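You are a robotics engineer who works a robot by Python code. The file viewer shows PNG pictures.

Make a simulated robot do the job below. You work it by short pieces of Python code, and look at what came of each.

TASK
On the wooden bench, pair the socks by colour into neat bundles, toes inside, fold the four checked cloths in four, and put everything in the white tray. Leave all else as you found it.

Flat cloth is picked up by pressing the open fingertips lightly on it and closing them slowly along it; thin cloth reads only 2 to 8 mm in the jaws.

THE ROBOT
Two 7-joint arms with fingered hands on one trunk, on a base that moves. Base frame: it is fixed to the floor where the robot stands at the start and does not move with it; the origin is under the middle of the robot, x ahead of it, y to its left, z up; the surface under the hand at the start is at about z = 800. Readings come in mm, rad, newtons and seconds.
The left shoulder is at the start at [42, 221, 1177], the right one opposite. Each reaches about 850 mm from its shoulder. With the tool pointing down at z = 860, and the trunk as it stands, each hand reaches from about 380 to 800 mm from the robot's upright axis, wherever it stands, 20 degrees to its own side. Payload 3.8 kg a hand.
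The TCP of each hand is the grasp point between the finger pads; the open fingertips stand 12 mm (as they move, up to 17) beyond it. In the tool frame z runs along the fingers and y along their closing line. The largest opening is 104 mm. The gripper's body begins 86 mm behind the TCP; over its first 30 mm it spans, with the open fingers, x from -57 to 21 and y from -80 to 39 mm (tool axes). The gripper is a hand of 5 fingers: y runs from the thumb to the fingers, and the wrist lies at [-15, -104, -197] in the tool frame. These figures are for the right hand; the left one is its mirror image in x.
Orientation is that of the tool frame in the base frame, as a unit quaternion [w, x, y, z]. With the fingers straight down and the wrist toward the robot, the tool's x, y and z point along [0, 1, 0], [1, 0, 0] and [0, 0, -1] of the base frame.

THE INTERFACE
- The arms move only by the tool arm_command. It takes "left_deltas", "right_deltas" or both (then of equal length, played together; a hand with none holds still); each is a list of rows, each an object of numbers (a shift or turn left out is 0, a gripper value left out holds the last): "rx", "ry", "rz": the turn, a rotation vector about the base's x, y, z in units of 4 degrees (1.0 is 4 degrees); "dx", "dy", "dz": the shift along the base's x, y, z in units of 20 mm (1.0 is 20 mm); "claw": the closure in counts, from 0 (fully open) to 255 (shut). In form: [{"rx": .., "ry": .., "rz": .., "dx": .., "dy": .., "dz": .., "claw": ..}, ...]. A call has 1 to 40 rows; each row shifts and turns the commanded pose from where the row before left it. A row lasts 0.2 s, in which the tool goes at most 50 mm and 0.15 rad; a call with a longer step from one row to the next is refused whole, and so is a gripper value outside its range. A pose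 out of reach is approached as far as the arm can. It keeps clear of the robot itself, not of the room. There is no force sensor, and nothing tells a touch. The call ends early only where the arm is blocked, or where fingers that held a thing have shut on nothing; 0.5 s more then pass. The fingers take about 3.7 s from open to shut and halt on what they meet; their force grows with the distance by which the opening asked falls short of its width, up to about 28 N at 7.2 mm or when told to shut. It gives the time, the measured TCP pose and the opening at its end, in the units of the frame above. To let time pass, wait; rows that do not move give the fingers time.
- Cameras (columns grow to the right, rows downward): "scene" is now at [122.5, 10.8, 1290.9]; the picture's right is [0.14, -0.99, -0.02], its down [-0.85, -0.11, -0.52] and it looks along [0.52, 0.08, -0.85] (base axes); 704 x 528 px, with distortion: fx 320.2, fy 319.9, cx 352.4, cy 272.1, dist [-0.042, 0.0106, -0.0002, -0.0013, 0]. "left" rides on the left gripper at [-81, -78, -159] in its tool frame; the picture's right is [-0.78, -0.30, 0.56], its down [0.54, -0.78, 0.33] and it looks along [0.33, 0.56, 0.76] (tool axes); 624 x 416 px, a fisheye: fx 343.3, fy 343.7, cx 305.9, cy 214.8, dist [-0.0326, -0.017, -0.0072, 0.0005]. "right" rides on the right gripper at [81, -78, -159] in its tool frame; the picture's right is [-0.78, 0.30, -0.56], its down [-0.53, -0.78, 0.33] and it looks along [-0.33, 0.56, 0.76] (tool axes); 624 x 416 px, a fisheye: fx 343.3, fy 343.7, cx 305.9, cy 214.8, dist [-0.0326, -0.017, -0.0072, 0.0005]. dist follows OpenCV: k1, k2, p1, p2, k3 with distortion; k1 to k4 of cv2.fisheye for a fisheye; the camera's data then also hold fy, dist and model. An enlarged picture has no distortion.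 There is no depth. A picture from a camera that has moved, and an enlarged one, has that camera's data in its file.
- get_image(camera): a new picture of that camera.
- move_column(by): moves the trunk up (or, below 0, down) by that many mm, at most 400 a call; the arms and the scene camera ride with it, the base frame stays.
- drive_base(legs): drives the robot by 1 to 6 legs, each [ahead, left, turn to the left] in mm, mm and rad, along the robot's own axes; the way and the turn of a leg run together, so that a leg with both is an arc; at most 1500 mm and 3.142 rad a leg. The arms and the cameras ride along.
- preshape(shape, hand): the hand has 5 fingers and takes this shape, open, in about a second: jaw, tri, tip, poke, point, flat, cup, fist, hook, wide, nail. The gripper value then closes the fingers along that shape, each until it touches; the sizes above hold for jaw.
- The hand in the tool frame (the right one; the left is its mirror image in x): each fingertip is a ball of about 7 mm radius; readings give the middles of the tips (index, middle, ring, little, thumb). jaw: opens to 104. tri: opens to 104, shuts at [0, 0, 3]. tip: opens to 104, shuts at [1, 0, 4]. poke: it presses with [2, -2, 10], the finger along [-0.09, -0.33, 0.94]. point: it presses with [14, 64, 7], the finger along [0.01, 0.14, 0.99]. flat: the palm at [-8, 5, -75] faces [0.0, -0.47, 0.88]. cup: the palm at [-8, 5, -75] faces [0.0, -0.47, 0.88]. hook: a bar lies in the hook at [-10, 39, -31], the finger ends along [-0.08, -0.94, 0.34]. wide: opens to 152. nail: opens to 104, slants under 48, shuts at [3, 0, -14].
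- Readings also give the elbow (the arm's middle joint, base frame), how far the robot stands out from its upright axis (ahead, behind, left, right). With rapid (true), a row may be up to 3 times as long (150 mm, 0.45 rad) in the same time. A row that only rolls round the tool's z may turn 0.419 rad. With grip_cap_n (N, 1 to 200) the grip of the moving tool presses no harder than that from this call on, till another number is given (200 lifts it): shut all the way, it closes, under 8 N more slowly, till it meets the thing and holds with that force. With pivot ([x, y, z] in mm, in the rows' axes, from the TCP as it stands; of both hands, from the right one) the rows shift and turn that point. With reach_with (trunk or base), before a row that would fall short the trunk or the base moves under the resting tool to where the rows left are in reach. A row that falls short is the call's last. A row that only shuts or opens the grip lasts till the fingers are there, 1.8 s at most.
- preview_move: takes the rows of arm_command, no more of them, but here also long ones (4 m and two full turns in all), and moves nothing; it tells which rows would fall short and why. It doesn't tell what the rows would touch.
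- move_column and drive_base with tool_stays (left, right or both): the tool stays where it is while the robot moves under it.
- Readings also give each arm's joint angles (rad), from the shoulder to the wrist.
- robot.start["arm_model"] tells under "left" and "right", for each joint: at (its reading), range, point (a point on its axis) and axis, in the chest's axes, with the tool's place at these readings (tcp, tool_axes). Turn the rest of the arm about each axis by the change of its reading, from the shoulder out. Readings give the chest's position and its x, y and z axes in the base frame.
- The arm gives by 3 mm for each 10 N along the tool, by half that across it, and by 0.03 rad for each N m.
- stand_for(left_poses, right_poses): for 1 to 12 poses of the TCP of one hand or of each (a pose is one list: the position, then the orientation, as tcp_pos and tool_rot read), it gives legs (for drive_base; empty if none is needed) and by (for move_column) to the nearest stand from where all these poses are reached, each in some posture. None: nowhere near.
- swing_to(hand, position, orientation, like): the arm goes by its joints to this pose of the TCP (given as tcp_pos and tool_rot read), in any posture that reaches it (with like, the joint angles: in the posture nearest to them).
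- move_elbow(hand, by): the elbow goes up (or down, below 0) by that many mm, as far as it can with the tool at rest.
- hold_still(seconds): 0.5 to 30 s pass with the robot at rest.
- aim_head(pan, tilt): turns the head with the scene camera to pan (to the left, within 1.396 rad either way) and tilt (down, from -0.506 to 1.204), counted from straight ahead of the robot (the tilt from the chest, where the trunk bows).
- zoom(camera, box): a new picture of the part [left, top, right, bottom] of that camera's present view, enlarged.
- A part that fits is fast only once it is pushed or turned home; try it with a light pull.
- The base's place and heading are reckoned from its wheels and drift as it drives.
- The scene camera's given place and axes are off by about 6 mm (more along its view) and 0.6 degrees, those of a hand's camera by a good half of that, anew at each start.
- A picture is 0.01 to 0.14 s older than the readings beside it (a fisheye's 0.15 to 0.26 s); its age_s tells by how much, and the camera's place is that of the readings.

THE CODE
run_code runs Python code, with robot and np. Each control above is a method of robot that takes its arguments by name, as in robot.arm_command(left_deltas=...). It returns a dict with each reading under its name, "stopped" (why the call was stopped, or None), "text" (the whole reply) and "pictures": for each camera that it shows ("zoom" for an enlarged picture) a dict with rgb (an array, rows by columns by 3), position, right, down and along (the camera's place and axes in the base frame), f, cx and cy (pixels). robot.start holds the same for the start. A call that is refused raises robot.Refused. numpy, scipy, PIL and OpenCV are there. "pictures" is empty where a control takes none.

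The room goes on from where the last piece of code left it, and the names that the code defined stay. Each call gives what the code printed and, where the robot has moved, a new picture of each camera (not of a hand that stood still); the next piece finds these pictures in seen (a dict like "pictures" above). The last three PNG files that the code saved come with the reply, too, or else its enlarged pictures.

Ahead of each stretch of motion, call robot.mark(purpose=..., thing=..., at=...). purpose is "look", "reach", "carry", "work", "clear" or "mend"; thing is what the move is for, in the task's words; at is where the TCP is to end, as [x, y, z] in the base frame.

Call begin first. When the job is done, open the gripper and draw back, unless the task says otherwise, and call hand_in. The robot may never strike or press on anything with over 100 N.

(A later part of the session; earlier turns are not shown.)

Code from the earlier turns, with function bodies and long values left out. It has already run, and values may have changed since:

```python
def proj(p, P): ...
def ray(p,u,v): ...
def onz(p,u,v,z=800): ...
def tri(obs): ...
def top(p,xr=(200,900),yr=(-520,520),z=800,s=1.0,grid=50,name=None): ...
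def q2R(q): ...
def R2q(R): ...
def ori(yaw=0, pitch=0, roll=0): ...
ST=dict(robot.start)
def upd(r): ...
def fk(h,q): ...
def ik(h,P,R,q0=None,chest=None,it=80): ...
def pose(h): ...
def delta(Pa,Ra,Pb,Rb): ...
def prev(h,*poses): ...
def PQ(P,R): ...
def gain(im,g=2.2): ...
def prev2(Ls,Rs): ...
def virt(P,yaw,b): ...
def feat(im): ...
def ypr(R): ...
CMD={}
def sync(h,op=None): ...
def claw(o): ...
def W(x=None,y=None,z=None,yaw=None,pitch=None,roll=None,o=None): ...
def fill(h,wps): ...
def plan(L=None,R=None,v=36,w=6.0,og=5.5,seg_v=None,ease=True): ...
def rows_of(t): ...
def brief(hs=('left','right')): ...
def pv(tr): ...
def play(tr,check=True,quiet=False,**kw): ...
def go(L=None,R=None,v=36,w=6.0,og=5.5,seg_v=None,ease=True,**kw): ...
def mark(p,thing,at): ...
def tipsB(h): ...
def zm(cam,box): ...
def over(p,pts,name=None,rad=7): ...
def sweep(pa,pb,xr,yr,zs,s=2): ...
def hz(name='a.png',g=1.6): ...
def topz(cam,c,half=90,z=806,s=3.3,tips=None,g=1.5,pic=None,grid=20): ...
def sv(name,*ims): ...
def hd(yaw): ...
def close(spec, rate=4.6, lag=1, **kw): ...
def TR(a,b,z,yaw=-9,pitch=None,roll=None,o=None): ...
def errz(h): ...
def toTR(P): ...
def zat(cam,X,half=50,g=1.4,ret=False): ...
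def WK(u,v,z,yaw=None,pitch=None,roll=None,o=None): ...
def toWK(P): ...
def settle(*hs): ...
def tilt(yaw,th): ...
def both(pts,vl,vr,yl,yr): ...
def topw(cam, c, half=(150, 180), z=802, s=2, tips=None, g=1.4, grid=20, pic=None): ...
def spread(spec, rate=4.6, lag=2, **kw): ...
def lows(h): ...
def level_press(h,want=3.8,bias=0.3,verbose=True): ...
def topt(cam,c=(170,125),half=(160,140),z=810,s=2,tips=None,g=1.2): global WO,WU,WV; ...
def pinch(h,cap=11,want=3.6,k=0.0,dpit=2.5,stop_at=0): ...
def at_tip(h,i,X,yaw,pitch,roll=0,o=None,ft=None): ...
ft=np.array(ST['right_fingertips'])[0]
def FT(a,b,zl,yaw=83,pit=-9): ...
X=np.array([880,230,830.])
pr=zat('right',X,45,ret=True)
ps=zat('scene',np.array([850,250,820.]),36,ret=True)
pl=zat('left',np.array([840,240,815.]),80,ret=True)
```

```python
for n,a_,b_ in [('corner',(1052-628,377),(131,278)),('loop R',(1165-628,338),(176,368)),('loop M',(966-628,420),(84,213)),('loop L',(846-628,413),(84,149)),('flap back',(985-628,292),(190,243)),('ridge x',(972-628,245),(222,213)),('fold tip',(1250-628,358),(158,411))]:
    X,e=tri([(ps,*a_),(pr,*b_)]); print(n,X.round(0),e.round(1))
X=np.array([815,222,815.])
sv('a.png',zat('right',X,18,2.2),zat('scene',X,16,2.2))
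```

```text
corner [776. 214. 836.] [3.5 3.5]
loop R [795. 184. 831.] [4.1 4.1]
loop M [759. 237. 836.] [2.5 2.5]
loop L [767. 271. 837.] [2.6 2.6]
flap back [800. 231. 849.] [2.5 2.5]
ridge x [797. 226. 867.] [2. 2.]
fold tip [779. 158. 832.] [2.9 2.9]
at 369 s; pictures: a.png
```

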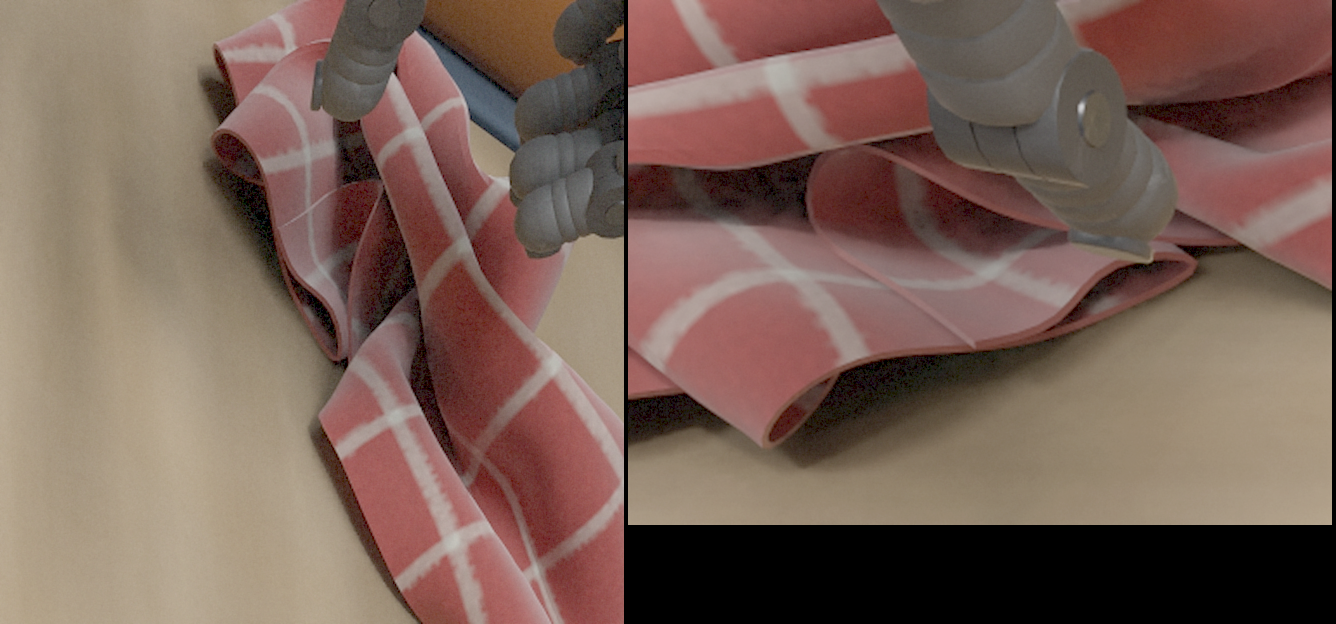

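```python
mark('reach','red cloth',[795,290,870])
go(L=[W(780,240,888,3,5),W(785,290,872,15,5)],v=28)
X=np.array([810,285,812.])
pl=zat('left',X,80,ret=True); ps=zat('scene',X,36,ret=True)
sv('a.png',gain(pl['rgb'],1.9),gain(ps['rgb'],1.8))
sv('b.png',topz('left',(820,260),90,803,4.0,tipsB('left')))
```

```text
t 371.0 rows 6 wall 1.4
left tcp [784.8 289.9 872.1] ypr [14.9  5.2  0.1] err [-0.2 -0.1  0.1] w 45.4 elb [ 350.  368. 1103.] q [ 1.27  0.89 -1.26  1.16  0.8  -0.91  0.86]
    tips y [ 28.3  28.8  30.4 -30.8] z [3.1 3.9 2.  3. ] low [864.5 863.8 865.9 859.3]
at 371 s; pictures: scene, left, a.png, b.png
```

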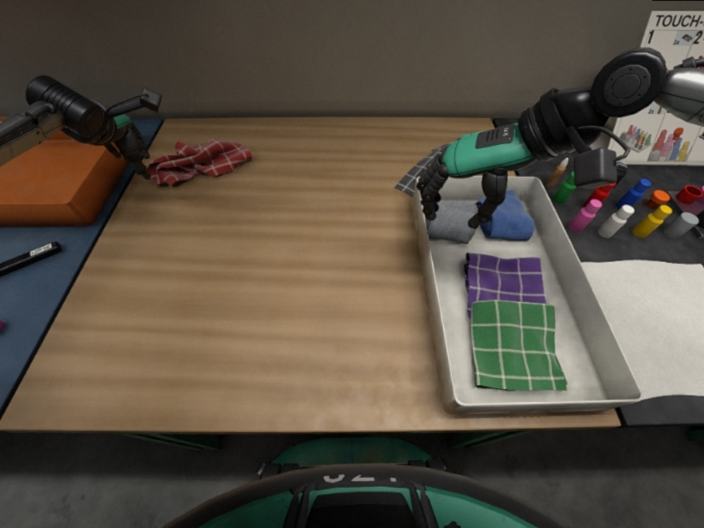

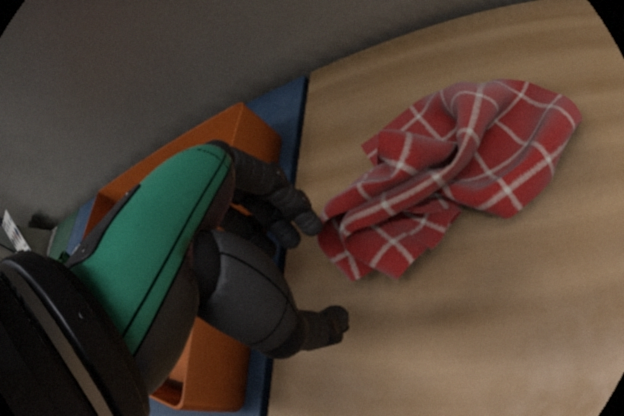

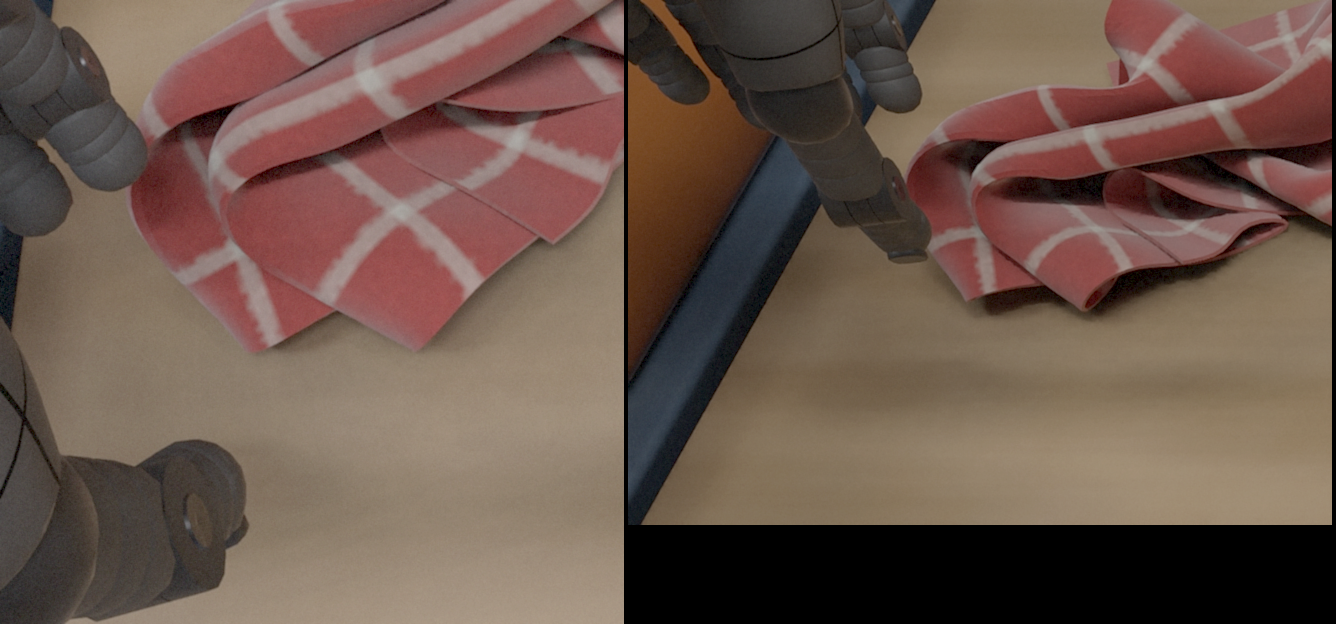

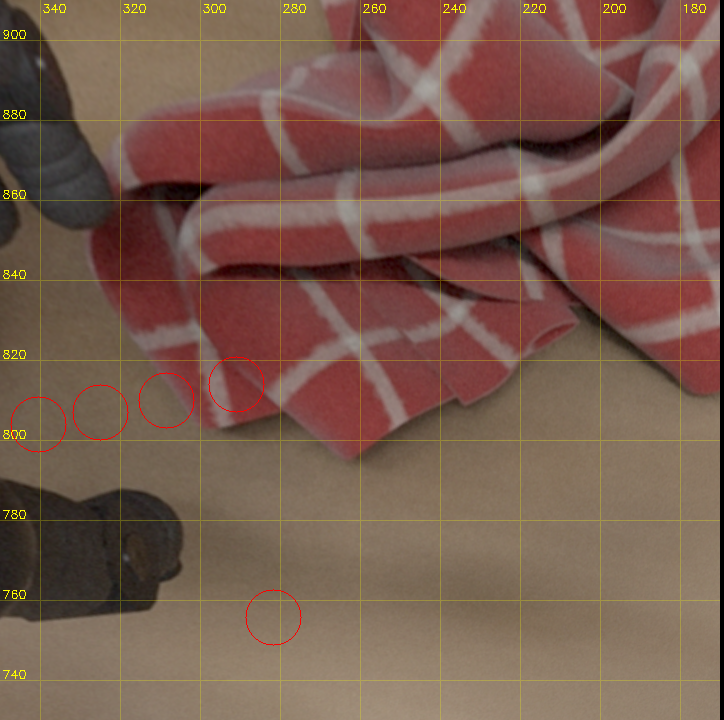

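```python
ftL=np.array([0,-28,3.1])
go(L=[at_tip('left',4,[793,291,835],22,3,o=40,ft=ftL),at_tip('left',4,[794,291,804.5],22,2.5,o=40,ft=ftL)],v=14,seg_v=[20,10])
print(errz('left'),lows('left'))
sv('a.png',topz('left',(820,280),70,803,4.5,tipsB('left')),zat('scene',np.array([815,300,810.]),36,1.8))
```

```text
t 372.9 rows 7 wall 4.7
left tcp [819.7 300.9 810.9] ypr [21.9  2.7  0.1] err [-0.1 -0.5  2.1] w 41.3 elb [ 390.  288. 1083.] q [ 1.27  0.58 -1.24  0.6   0.83 -0.79  0.76]
    tips y [ 26.6  27.2  28.  -27.9] z [3.9 3.8 2.  3.4] low [801.2 801.4 803.3 799.2]
2.08160766686683 [801.22891667 801.39872765 803.27777315 817.67566858 799.2033113 ]
at 373 s; pictures: scene, left, a.png
```

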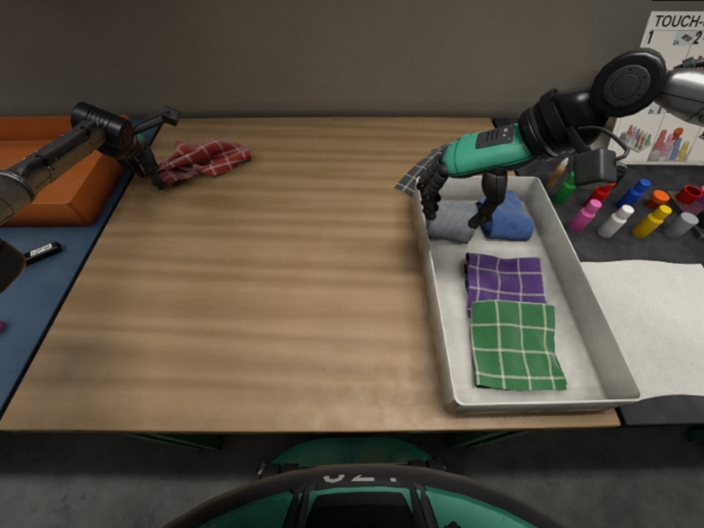

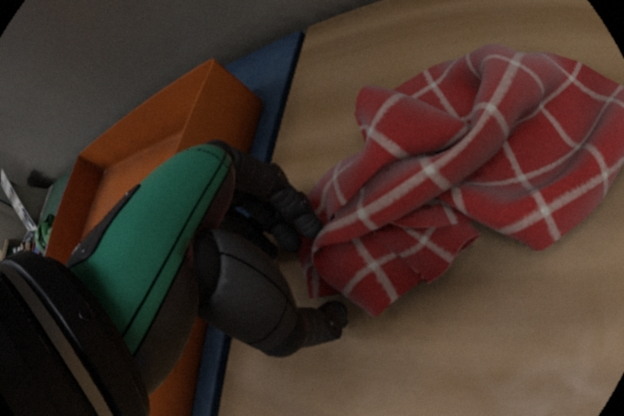

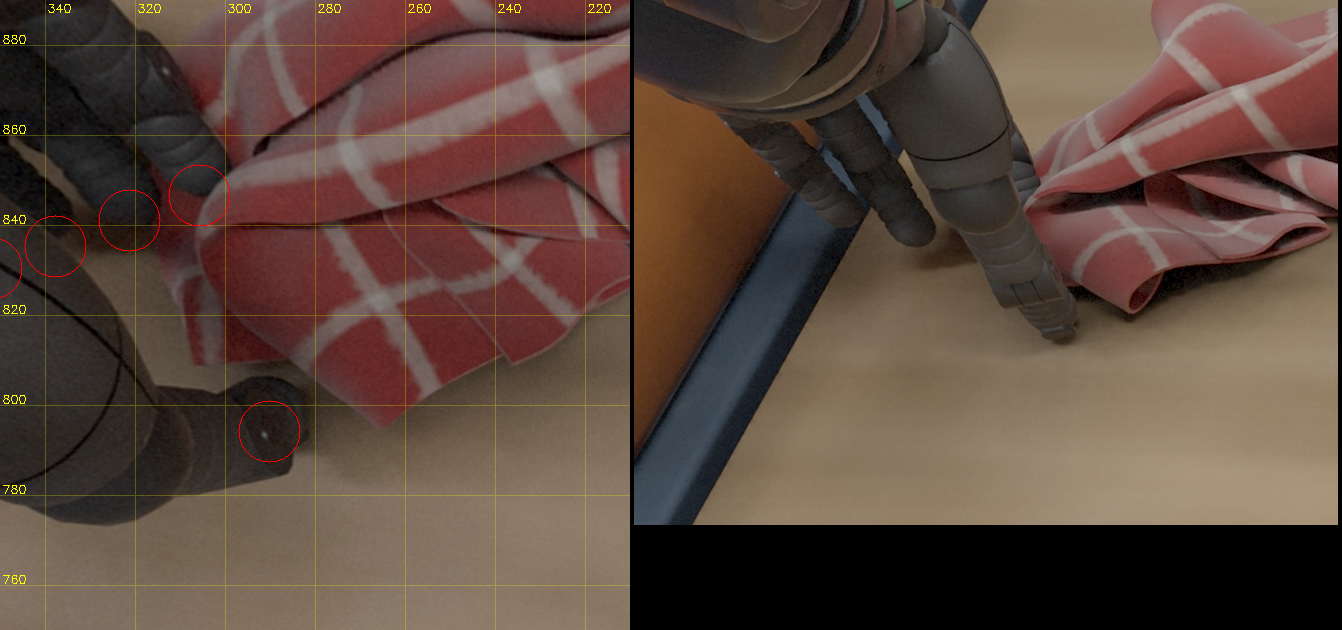

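```python
mark('carry','red cloth',WK(30,150,900))
c=CMD['left']
go(L=[W(c[0]-3,c[1]-1,c[2],pitch=4,o=0)],og=4.4,ease=False,grip_cap_n=13)
go(L=[W(805,295,840),W(760,275,880,15)],v=20)
sv('a.png',zat('left',tipsB('left')[4]+[30,-30,-20],130,1.8),zat('scene',tipsB('left')[4]+[30,-50,-30],55,1.7))
```

```text
t 375.4 rows 10 wall 12.0
left tcp [817.2 300.4 811.1] ypr [22.   4.1  0. ] err [ 0.4 -0.   2.3] w 11.1 elb [ 384.  300. 1080.] q [ 1.25  0.62 -1.25  0.69  0.78 -0.78  0.83]
    tips y [11.  11.2  8.3 -5. ] z [ 3.   2.3  0.5 -0.2] low [801.9 802.6 804.2 803.9]
t 377.1 rows 6 wall 6.1
left tcp [759.7 274.5 880.7] ypr [15.   4.3  0.1] err [-0.3 -0.5  0.7] w 8.4 elb [ 339.  383. 1107.] q [ 1.27  0.96 -1.26  1.33  0.79 -0.98  0.94]
    tips y [11.   8.7  4.9 -5. ] z [ 3.   3.   1.2 -0.2] low [871.5 871.4 872.9 873.5]
at 377 s; pictures: scene, left, a.png
```

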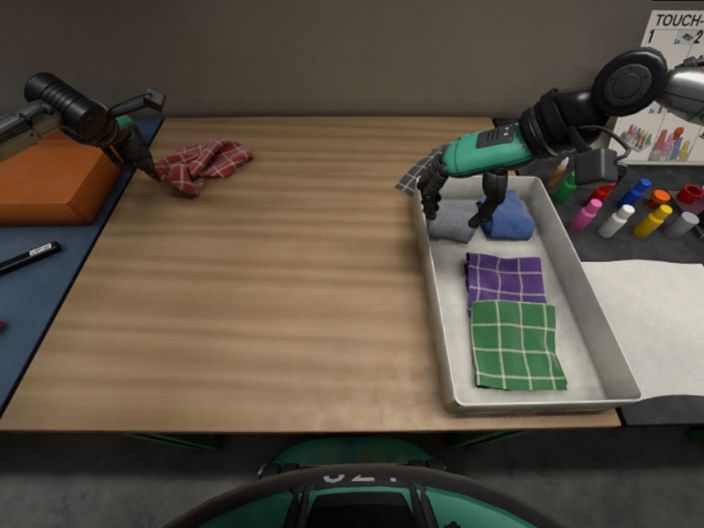

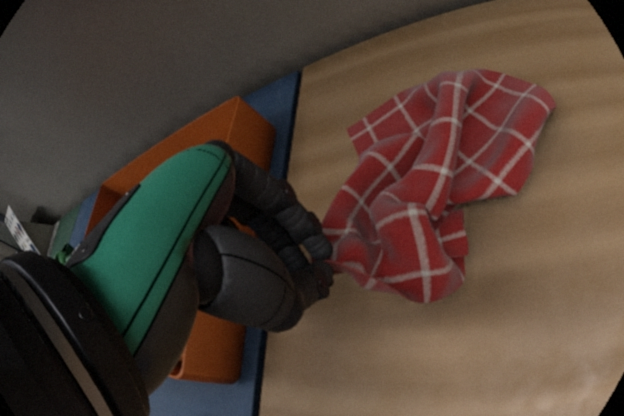

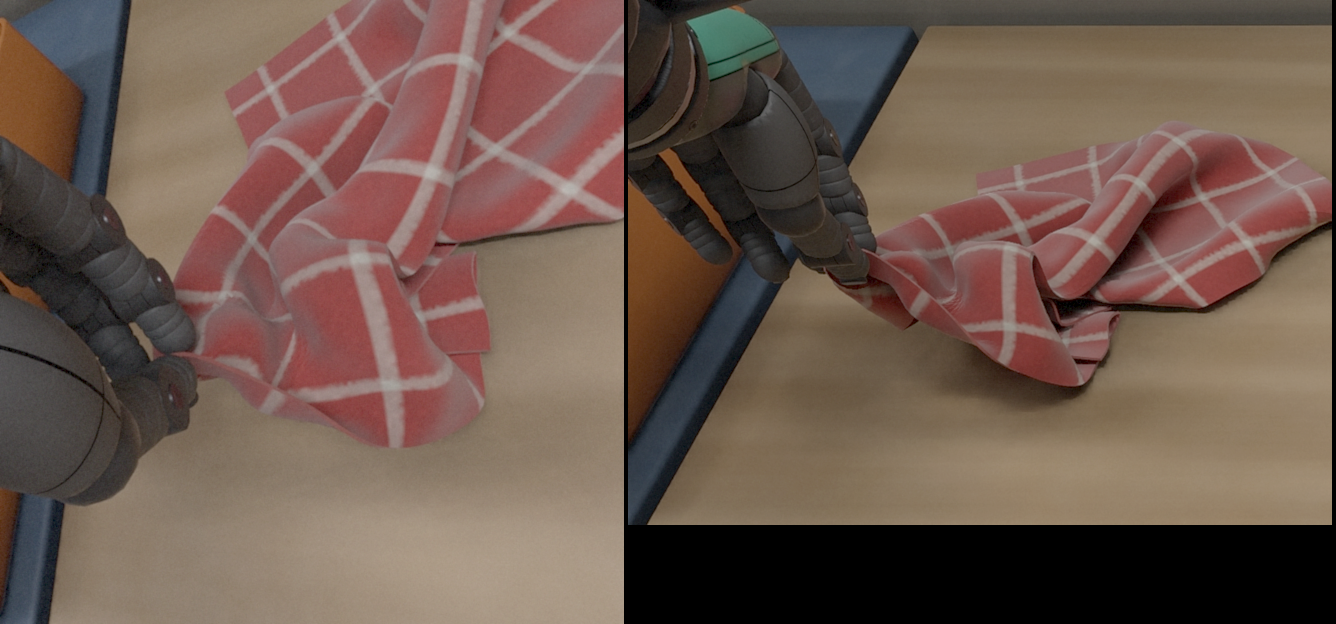

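```python
go(L=[WK(160,270,960,5),WK(70,200,1010,-5),WK(-10,150,975,-15),WK(-55,125,925,-20)],v=28)
sv('a.png',topw('scene',(120,130),half=(220,200),z=803,s=1.9,tips=tipsB('left')))
sv('b.png',zat('left',np.array(WK(100,130,810)[:3],float),150,1.7),zat('right',np.array(WK(80,130,830)[:3],float),120,1.7))
```

```text
NOT RUN: left hand would fall short: row 13, 14, 15, 16 (row 13: joint 4 at its end (1 is at the shoulder); short by 9.0 mm and 0.017 rad; the last pose is in reach with the trunk moved by 100.0 mm; with reach_with the robot looks for a place from which the rows are in reach)
Traceback (most recent call last):
  File "code151", line 1, in <module>
    go(L=[WK(160,270,960,5),WK(70,200,1010,-5),WK(-10,150,975,-15),WK(-55,125,925,-20)],v=28)
    ~~^^^^^^^^^^^^^^^^^^^^^^^^^^^^^^^^^^^^^^^^^^^^^^^^^^^^^^^^^^^^^^^^^^^^^^^^^^^^^^^^^^^^^^^
  File "code10", line 73, in go
    def go(L=None,R=None,v=36,w=6.0,og=5.5,seg_v=None,ease=True,**kw): return play(plan(L,R,v,w,og,seg_v,ease),**kw)
                                                                              ~~~~^^^^^^^^^^^^^^^^^^^^^^^^^^^^^^^^^^
  File "code10", line 61, in play
    if 'every row is in reach' not in t: print('NOT RUN:',t); raise RuntimeError('reach')
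                                                              ^^^^^^^^^^^^^^^^^^^^^^^^^^^
RuntimeError: reach
at 377 s; pictures: scene
```

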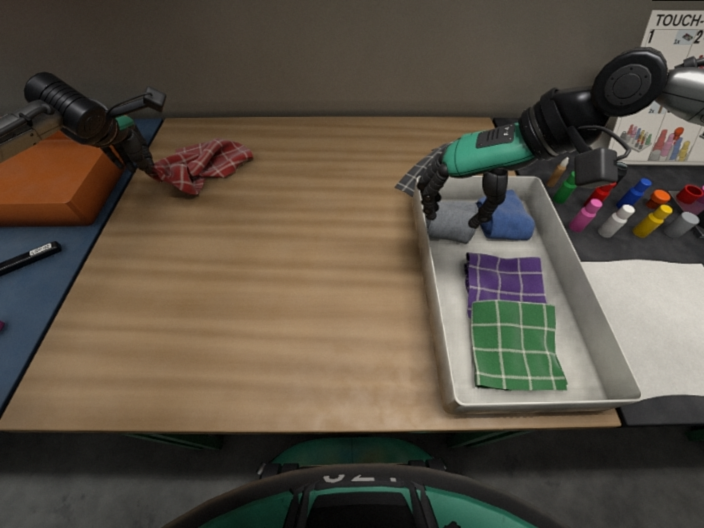

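```python
L=[WK(160,270,960,0),WK(80,200,1010,-22),WK(10,150,975,-45),WK(-35,125,925,-58)]
print(pv(plan(L,None,28)))
go(L=L,v=28)
sv('a.png',topw('scene',(120,130),half=(220,200),z=803,s=1.9,tips=tipsB('left')))
sv('b.png',zat('left',np.array(WK(100,130,810)[:3],float),150,1.7),zat('right',np.array(WK(80,130,830)[:3],float),120,1.7))
```

```text
every row is in reach
t 380.8 rows 16 wall 14.1
left tcp [458.1 128.7 925.1] ypr [-57.9   4.2   0.5] err [-0.1 -0.   0.1] w 8.4 elb [ 188.  475. 1177.] q [ 1.11  1.62 -1.23  2.38  1.5  -0.68 -0.14]
    tips y [11.   8.7  4.9 -4.2] z [ 3.   3.   1.2 -0.1] low [915.9 915.8 917.5 917.9]
at 381 s; pictures: scene, left, a.png, b.png
```

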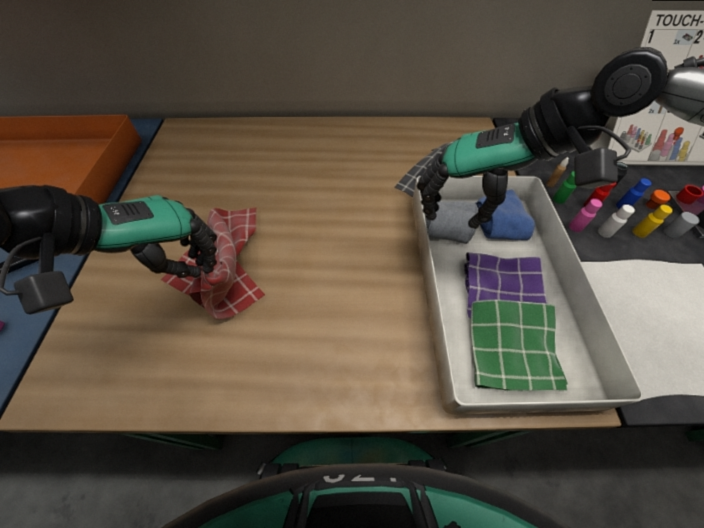

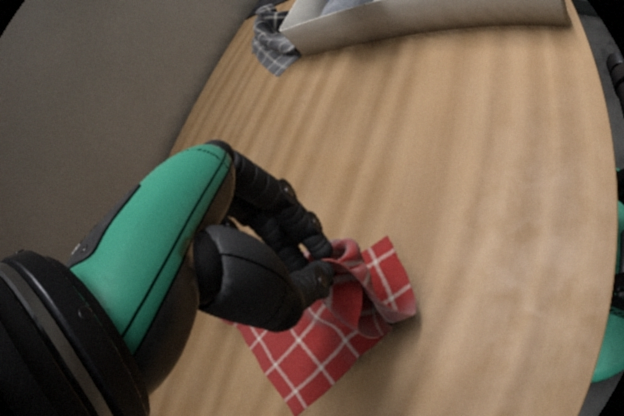

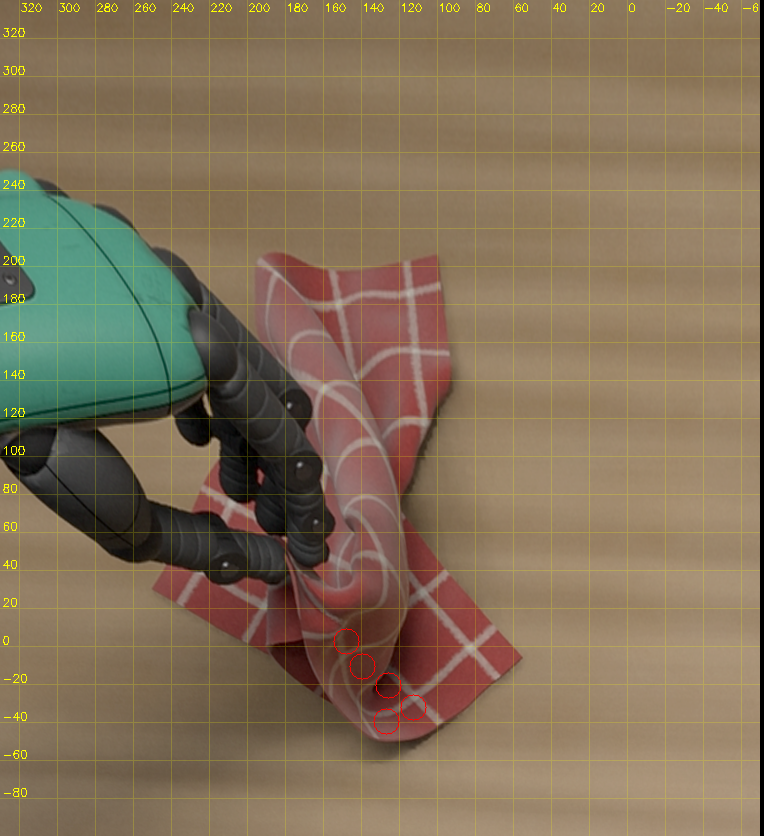

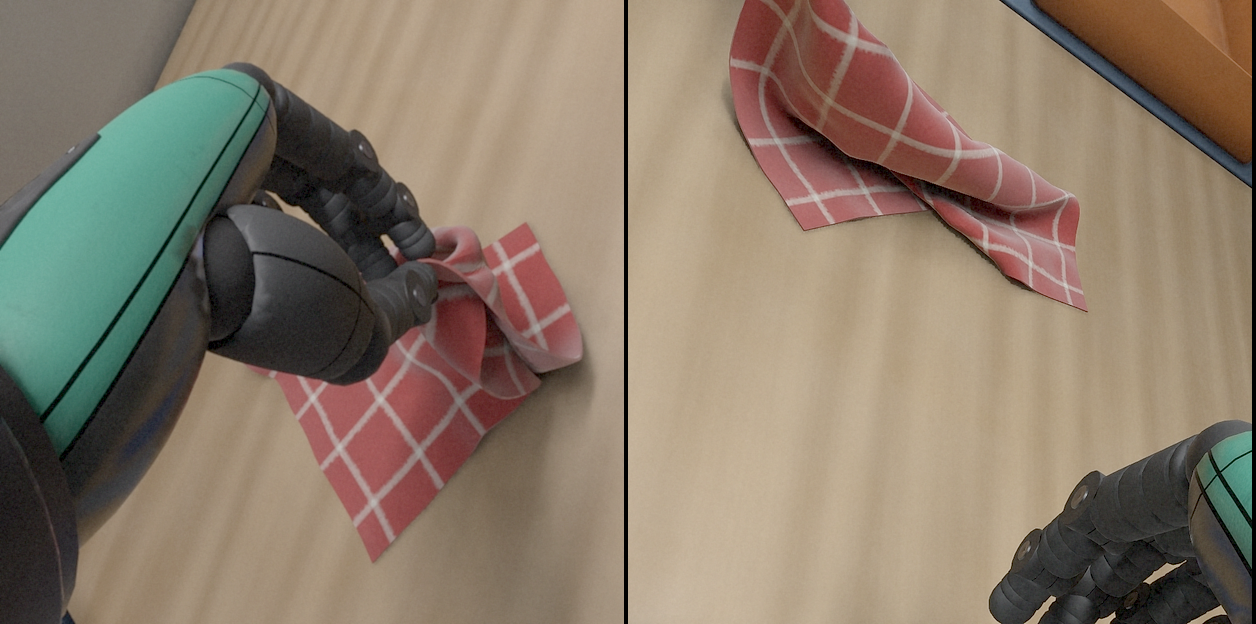

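```python
mark('reach','red cloth',WK(-1,95,835))
ftR=np.array([0,-29.9,3.2])
go(L=[WK(-45,165,910,-62),WK(-45,200,885,-66)],R=[WK(-20,-60,915,66,1,0,44),at_tip('right',4,WK(-4,72,832),72,1,ft=ftR)],v=30)
sv('a.png',topw('right',(0,100),half=(90,100),z=805,s=3.5,tips=tipsB('right')),topw('scene',(0,160),half=(110,130),z=803,s=2.8,tips=tipsB('right')))
```

```text
t 384.4 rows 14 wall 13.4
left tcp [458.8 204.1 885.3] ypr [-65.7   4.1   0.1] err [-0.2 -0.3  0.3] w 8.4 elb [ 160.  479. 1190.] q [ 1.16  1.73 -1.42  2.2   1.97 -0.65 -0.85]
    tips y [11.   7.7  4.9 -4.2] z [ 3.   3.5  1.2 -0.1] low [876.1 875.4 877.5 878.1]
right tcp [491.5 100.3 836. ] ypr [71.8  1.1 -0.1] err [1.  0.1 0.3] w 42.7 elb [ 349. -302. 1111.] q [ 1.47  0.14 -1.76  1.51  1.35 -0.68  0.02]
    tips y [ 29.3  28.8  29.1 -29.9] z [ 3.7  4.2 -0.5  3.2] low [825.8 825.3 830.1 825.2]
at 384 s; pictures: scene, right, left, a.png
```

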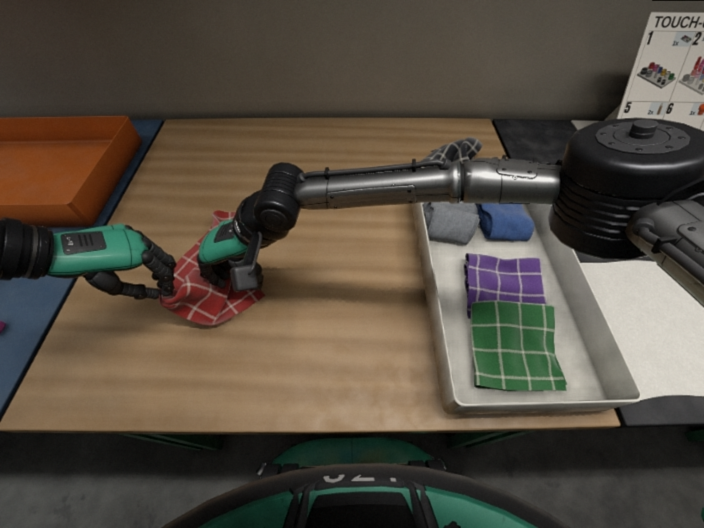

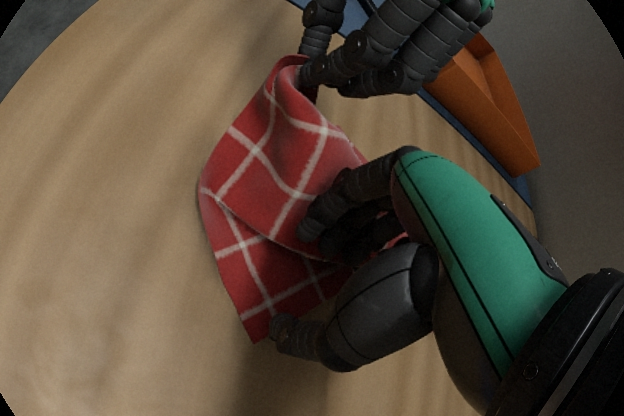

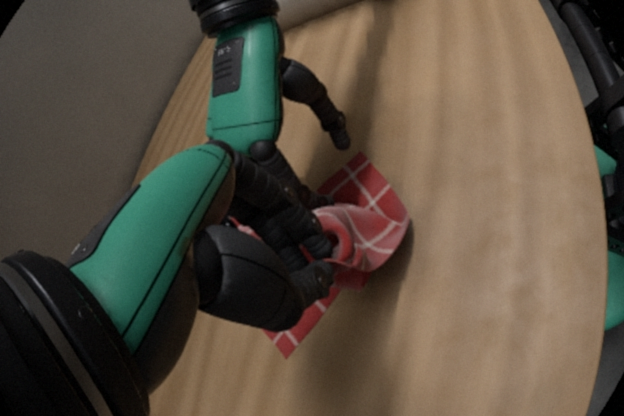

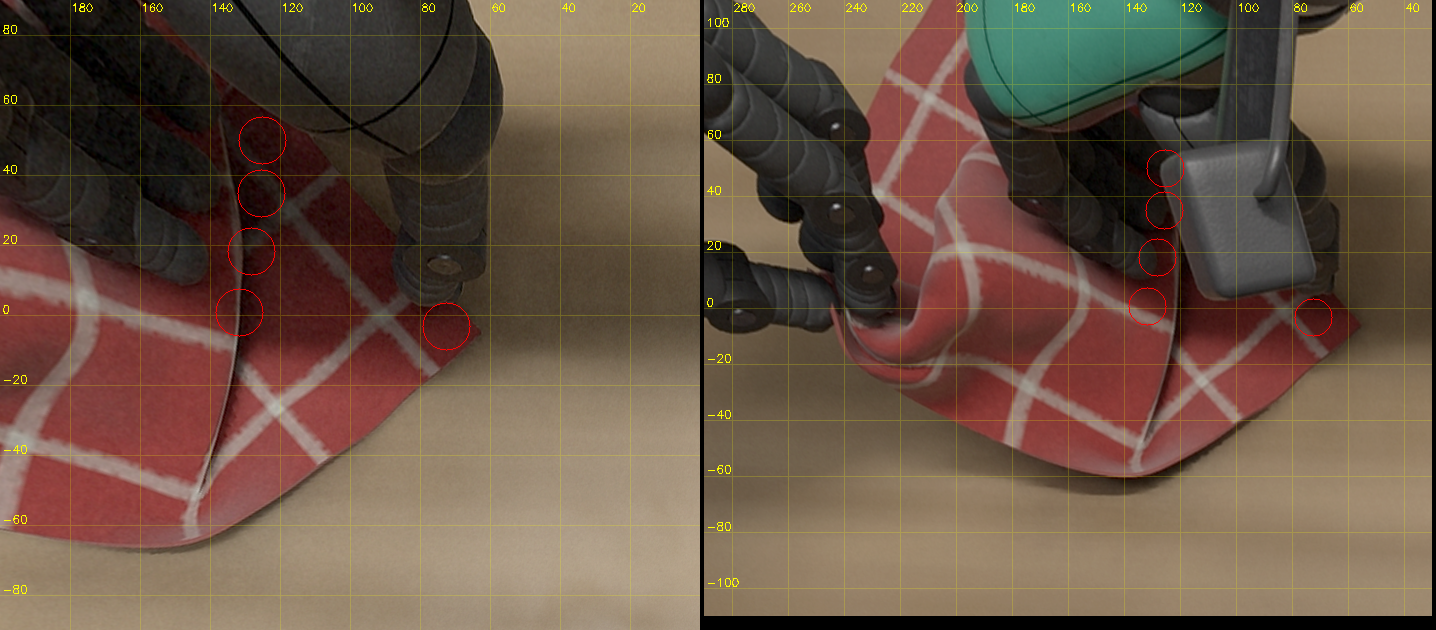

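```python
def TH(h,u,v,zl,yaw,pit,ft=None,o=None): return at_tip(h,4,WK(u,v,zl+7),yaw,pit,o=o,ft=ft)
go(R=[TH('right',-7,57,822,72,1),TH('right',-7,57,809,72,1),TH('right',-4,76,808,72,1),TH('right',-4,76,799.8,72,1)],v=9)
print(errz('right'),lows('right'))
sv('a.png',topw('right',(0,100),half=(70,80),z=805,s=4,tips=tipsB('right')),zat('scene',tipsB('right')[0],40,1.9))
```

```text
t 386.2 rows 8 wall 6.5
right tcp [491.5 104.2 813.6] ypr [71.8  1.1 -0.1] err [0.1 0.1 3.1] w 42.9 elb [ 348. -295. 1100.] q [ 1.44  0.11 -1.78  1.46  1.34 -0.65  0.01]
    tips y [ 29.3  28.8  29.1 -29.9] z [ 3.7  4.2 -0.5  3.2] low [803.4 802.9 807.7 802.8]
3.078660423024985 [803.43293115 802.94336611 807.66687289 818.92746087 802.84968225]
at 386 s; pictures: scene, right, a.png
```

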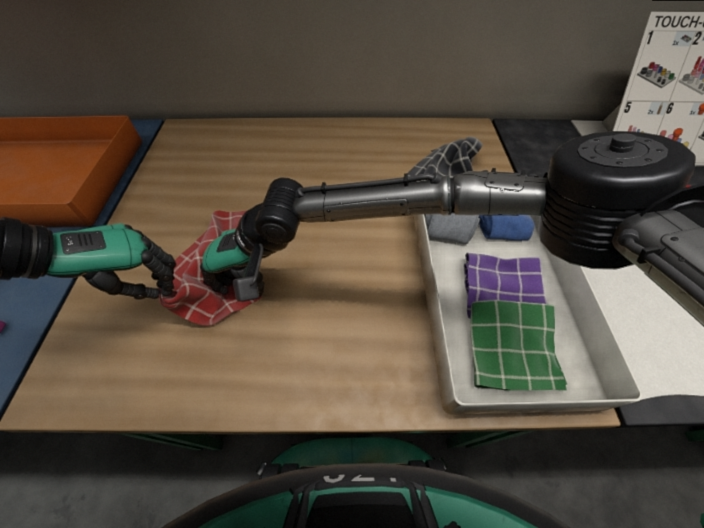

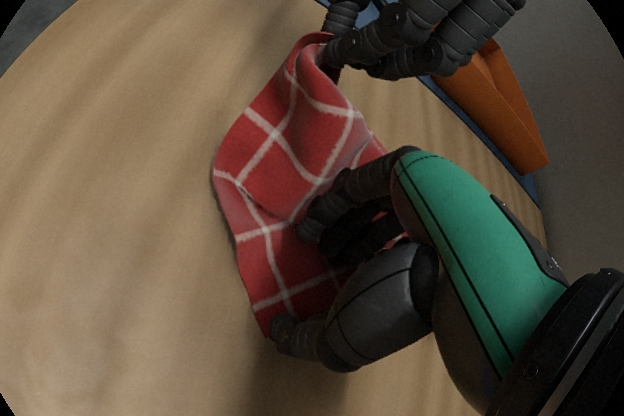

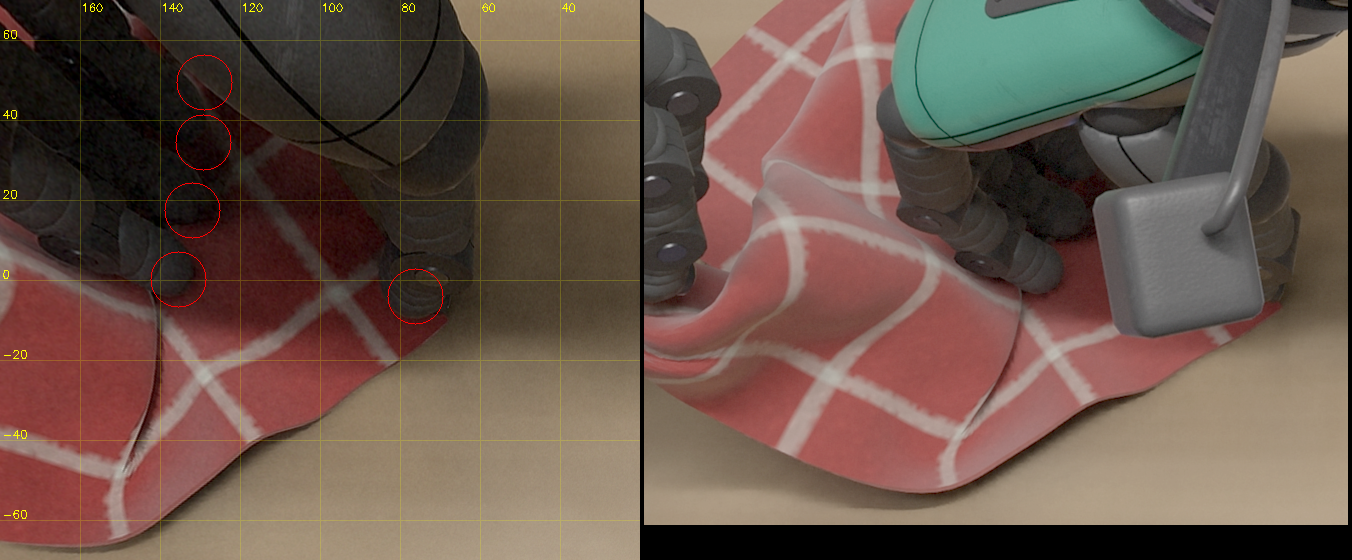

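```python
pinch('right',cap=11,want=3.6,k=-0.3)
mark('work','red cloth',WK(-20,40,860))
c=toWK(CMD['right'][:3])
go(R=[WK(c[0],c[1]-4,828),WK(c[0]-8,c[1]-40,855,68,2)],v=14)
sv('a.png',zat('right',tipsB('right')[4]+[0,30,-10],130,1.8),zat('scene',tipsB('right')[0]+[0,50,-20],70,1.6))
```

```text
level: dp 0.2 dz -0.5
t 389.1 rows 11 wall 12.8
right tcp [490.7  99.  811.9] ypr [72.   4.2 -0. ] err [1.2 0.6 2.6] w 10.5 elb [ 344. -309. 1093.] q [ 1.41  0.16 -1.78  1.5   1.32 -0.59 -0.  ]
    tips y [ 9.3 10.4  7.7 -5.6] z [3.  3.5 1.2 0.4] low [802.6 802.2 804.3 804.1]
t 390.7 rows 6 wall 7.0
right tcp [476.6  59.8 854.8] ypr [68.1  2.1 -0.2] err [ 0.7 -0.1 -0.2] w 3.2 elb [ 340. -351. 1124.] q [ 1.52  0.31 -1.77  1.73  1.24 -0.68  0.2 ]
    tips y [ 9.2  9.2  3.  -5.2] z [4.9 4.8 0.6 1.1] low [843.2 843.4 847.4 846.5]
at 391 s; pictures: scene, right, a.png
```

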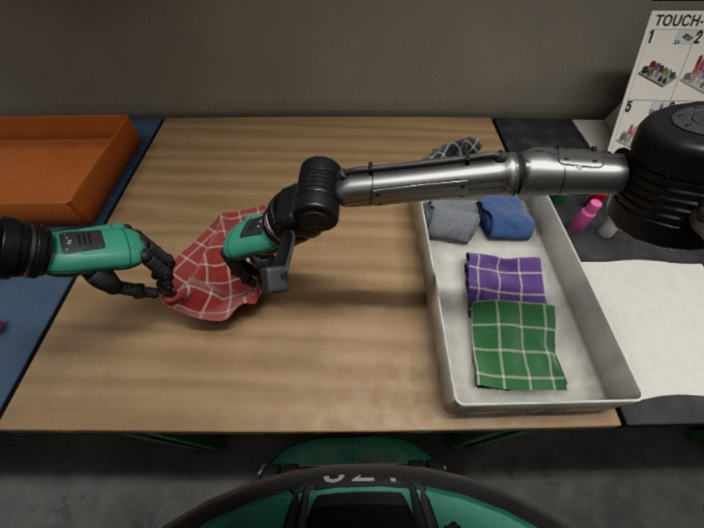

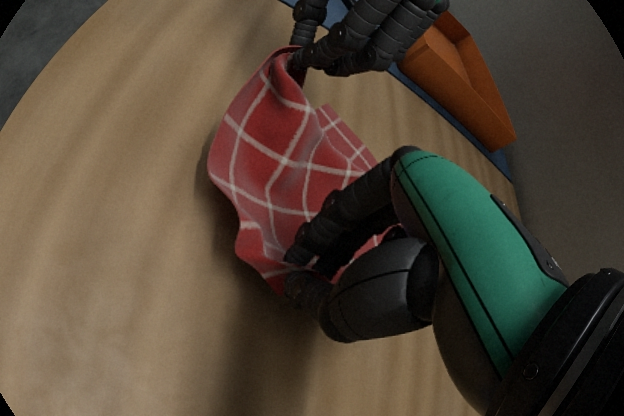

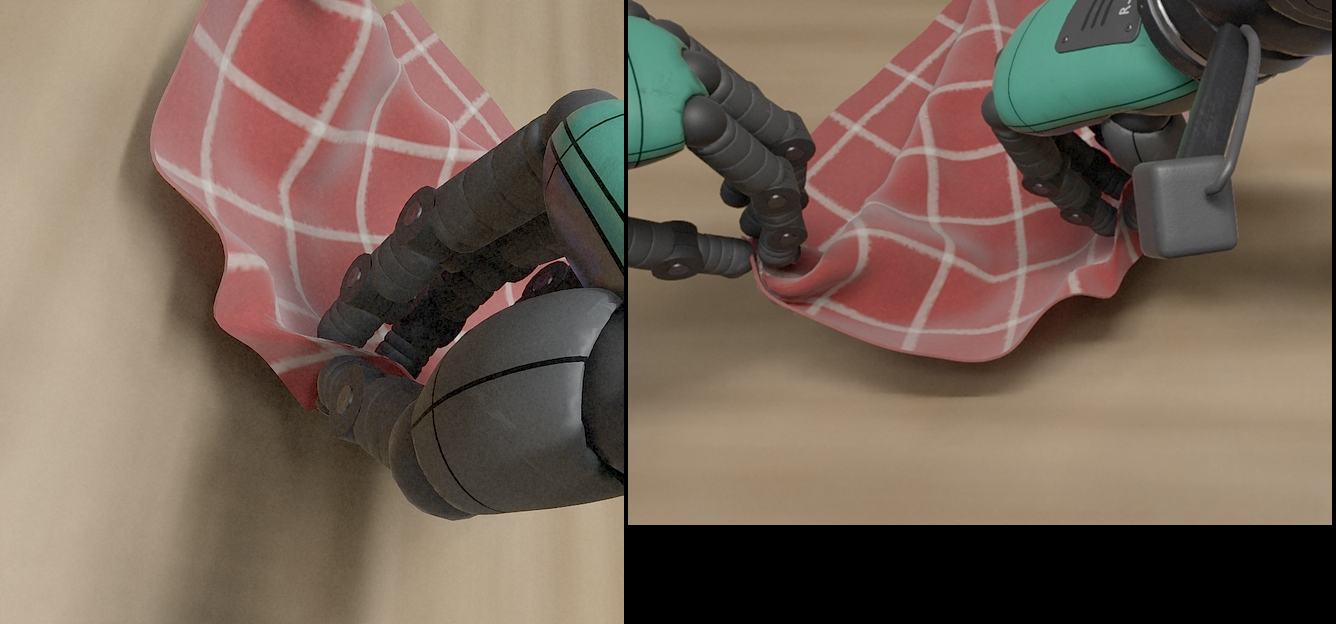

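```python
mark('work','red cloth',WK(-15,-110,880))
go(L=[WK(-40,150,880,-72),WK(-35,95,845,-78)],R=[WK(-10,5,865,60),WK(-10,-50,870,52)],v=22)
go(L=[WK(-35,100,848,-78,4,0,30),WK(-30,150,905,-80,2,0,44)],R=[WK(-10,-62,872,50),WK(-15,-112,880,45)],v=18)
sv('a.png',topw('scene',(80,40),half=(190,210),z=803,s=2,tips=tipsB('left')))
sv('b.png',topw('left',(20,90),half=(130,130),z=803,s=2.6,tips=tipsB('left')))
```

```text
t 393.0 rows 7 wall 7.9
left tcp [453.9  98.4 845.2] ypr [-77.8   3.9   0.2] err [-0.  -0.6  0.2] w 8.4 elb [ 240.  457. 1135.] q [ 1.1   1.39 -1.41  2.17  1.67 -0.66 -0.65]
    tips y [11.   7.7  4.9 -4.2] z [ 3.   3.5  1.2 -0.1] low [835.9 835.3 837.4 838. ]
right tcp [458.9 -47.8 870.7] ypr [52.1  2.  -0.3] err [0.9 0.3 0.7] w 3.0 elb [ 285. -445. 1134.] q [ 1.53  0.68 -1.76  2.08  0.97 -0.77  0.56]
    tips y [ 9.2  9.2  3.  -5.9] z [4.9 4.8 0.6 2.6] low [859.1 859.3 863.3 860.9]
t 395.7 rows 11 wall 11.1
left tcp [466.8 152.2 906.4] ypr [-80.1   2.2   0.2] err [ 0.1 -0.5  1.4] w 43.5 elb [ 212.  469. 1164.] q [ 1.17  1.53 -1.3   2.15  1.93 -0.87 -0.85]
    tips y [ 28.8  28.9  29.1 -28.9] z [ 4.   4.5 -0.1  2.8] low [896.5 896.  900.7 895.5]
right tcp [ 444.4 -109.   880. ] ypr [45.   2.3 -0.1] err [ 0.2 -0.3  0. ] w 3.0 elb [ 236. -489. 1143.] q [ 1.54  0.91 -1.77  2.23  0.92 -0.78  0.62]
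    tips y [ 9.2  8.4  3.  -5.9] z [4.9 4.  0.6 2.6] low [868.5 869.3 872.5 870.2]
at 396 s; pictures: scene, right, left, a.png, b.png
```

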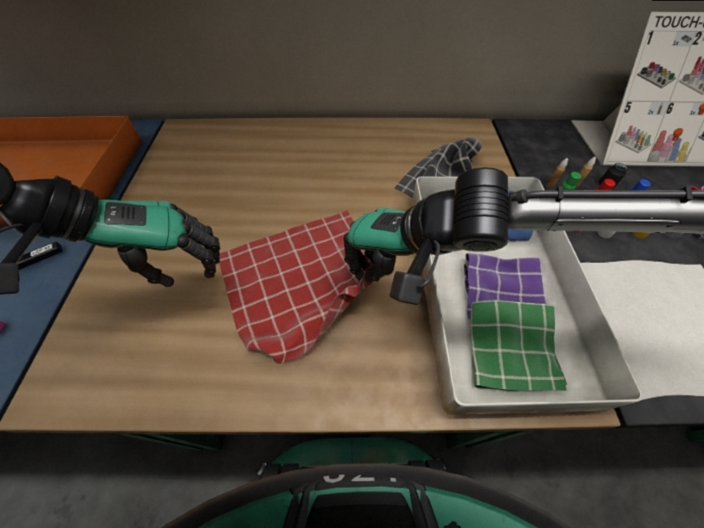

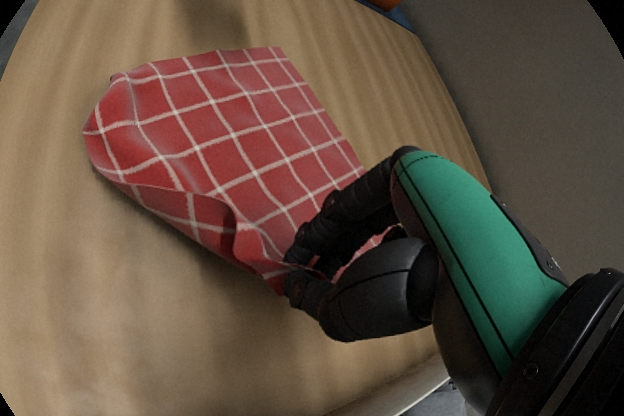

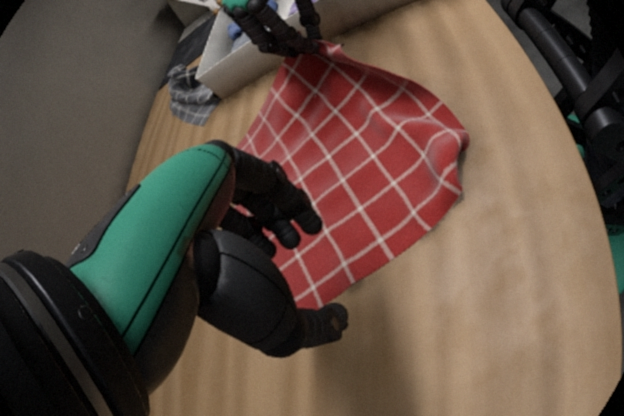

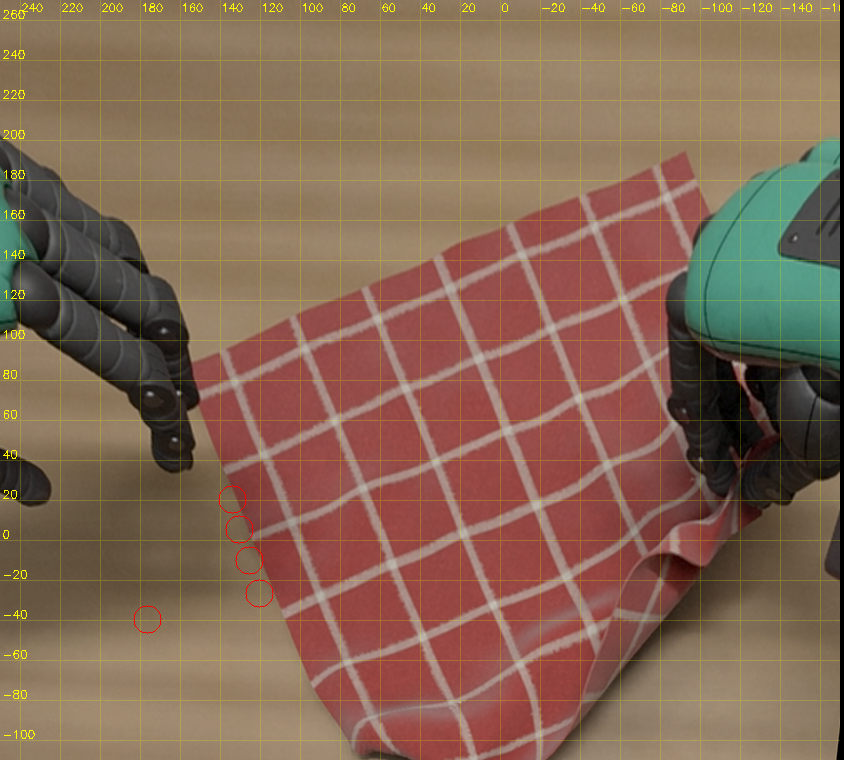

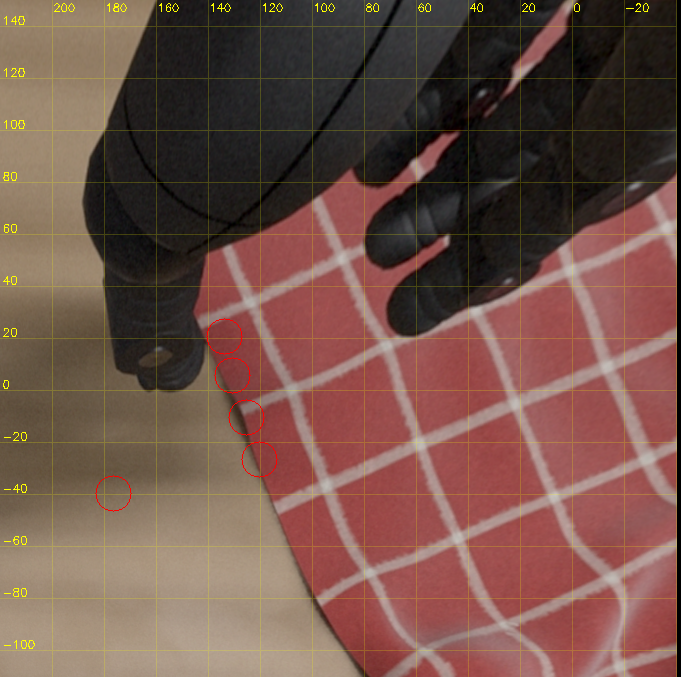

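```python
X=np.array(WK(-105,50,810)[:3],float)
sv('a.png',zat('scene',X,50,1.7),zat('left',X,70,1.9))
sv('b.png',zat('right',X,70,1.9),topw('scene',(-70,20),half=(100,130),z=803,s=2.8))
```

```text
at 396 s; pictures: a.png, b.png
```

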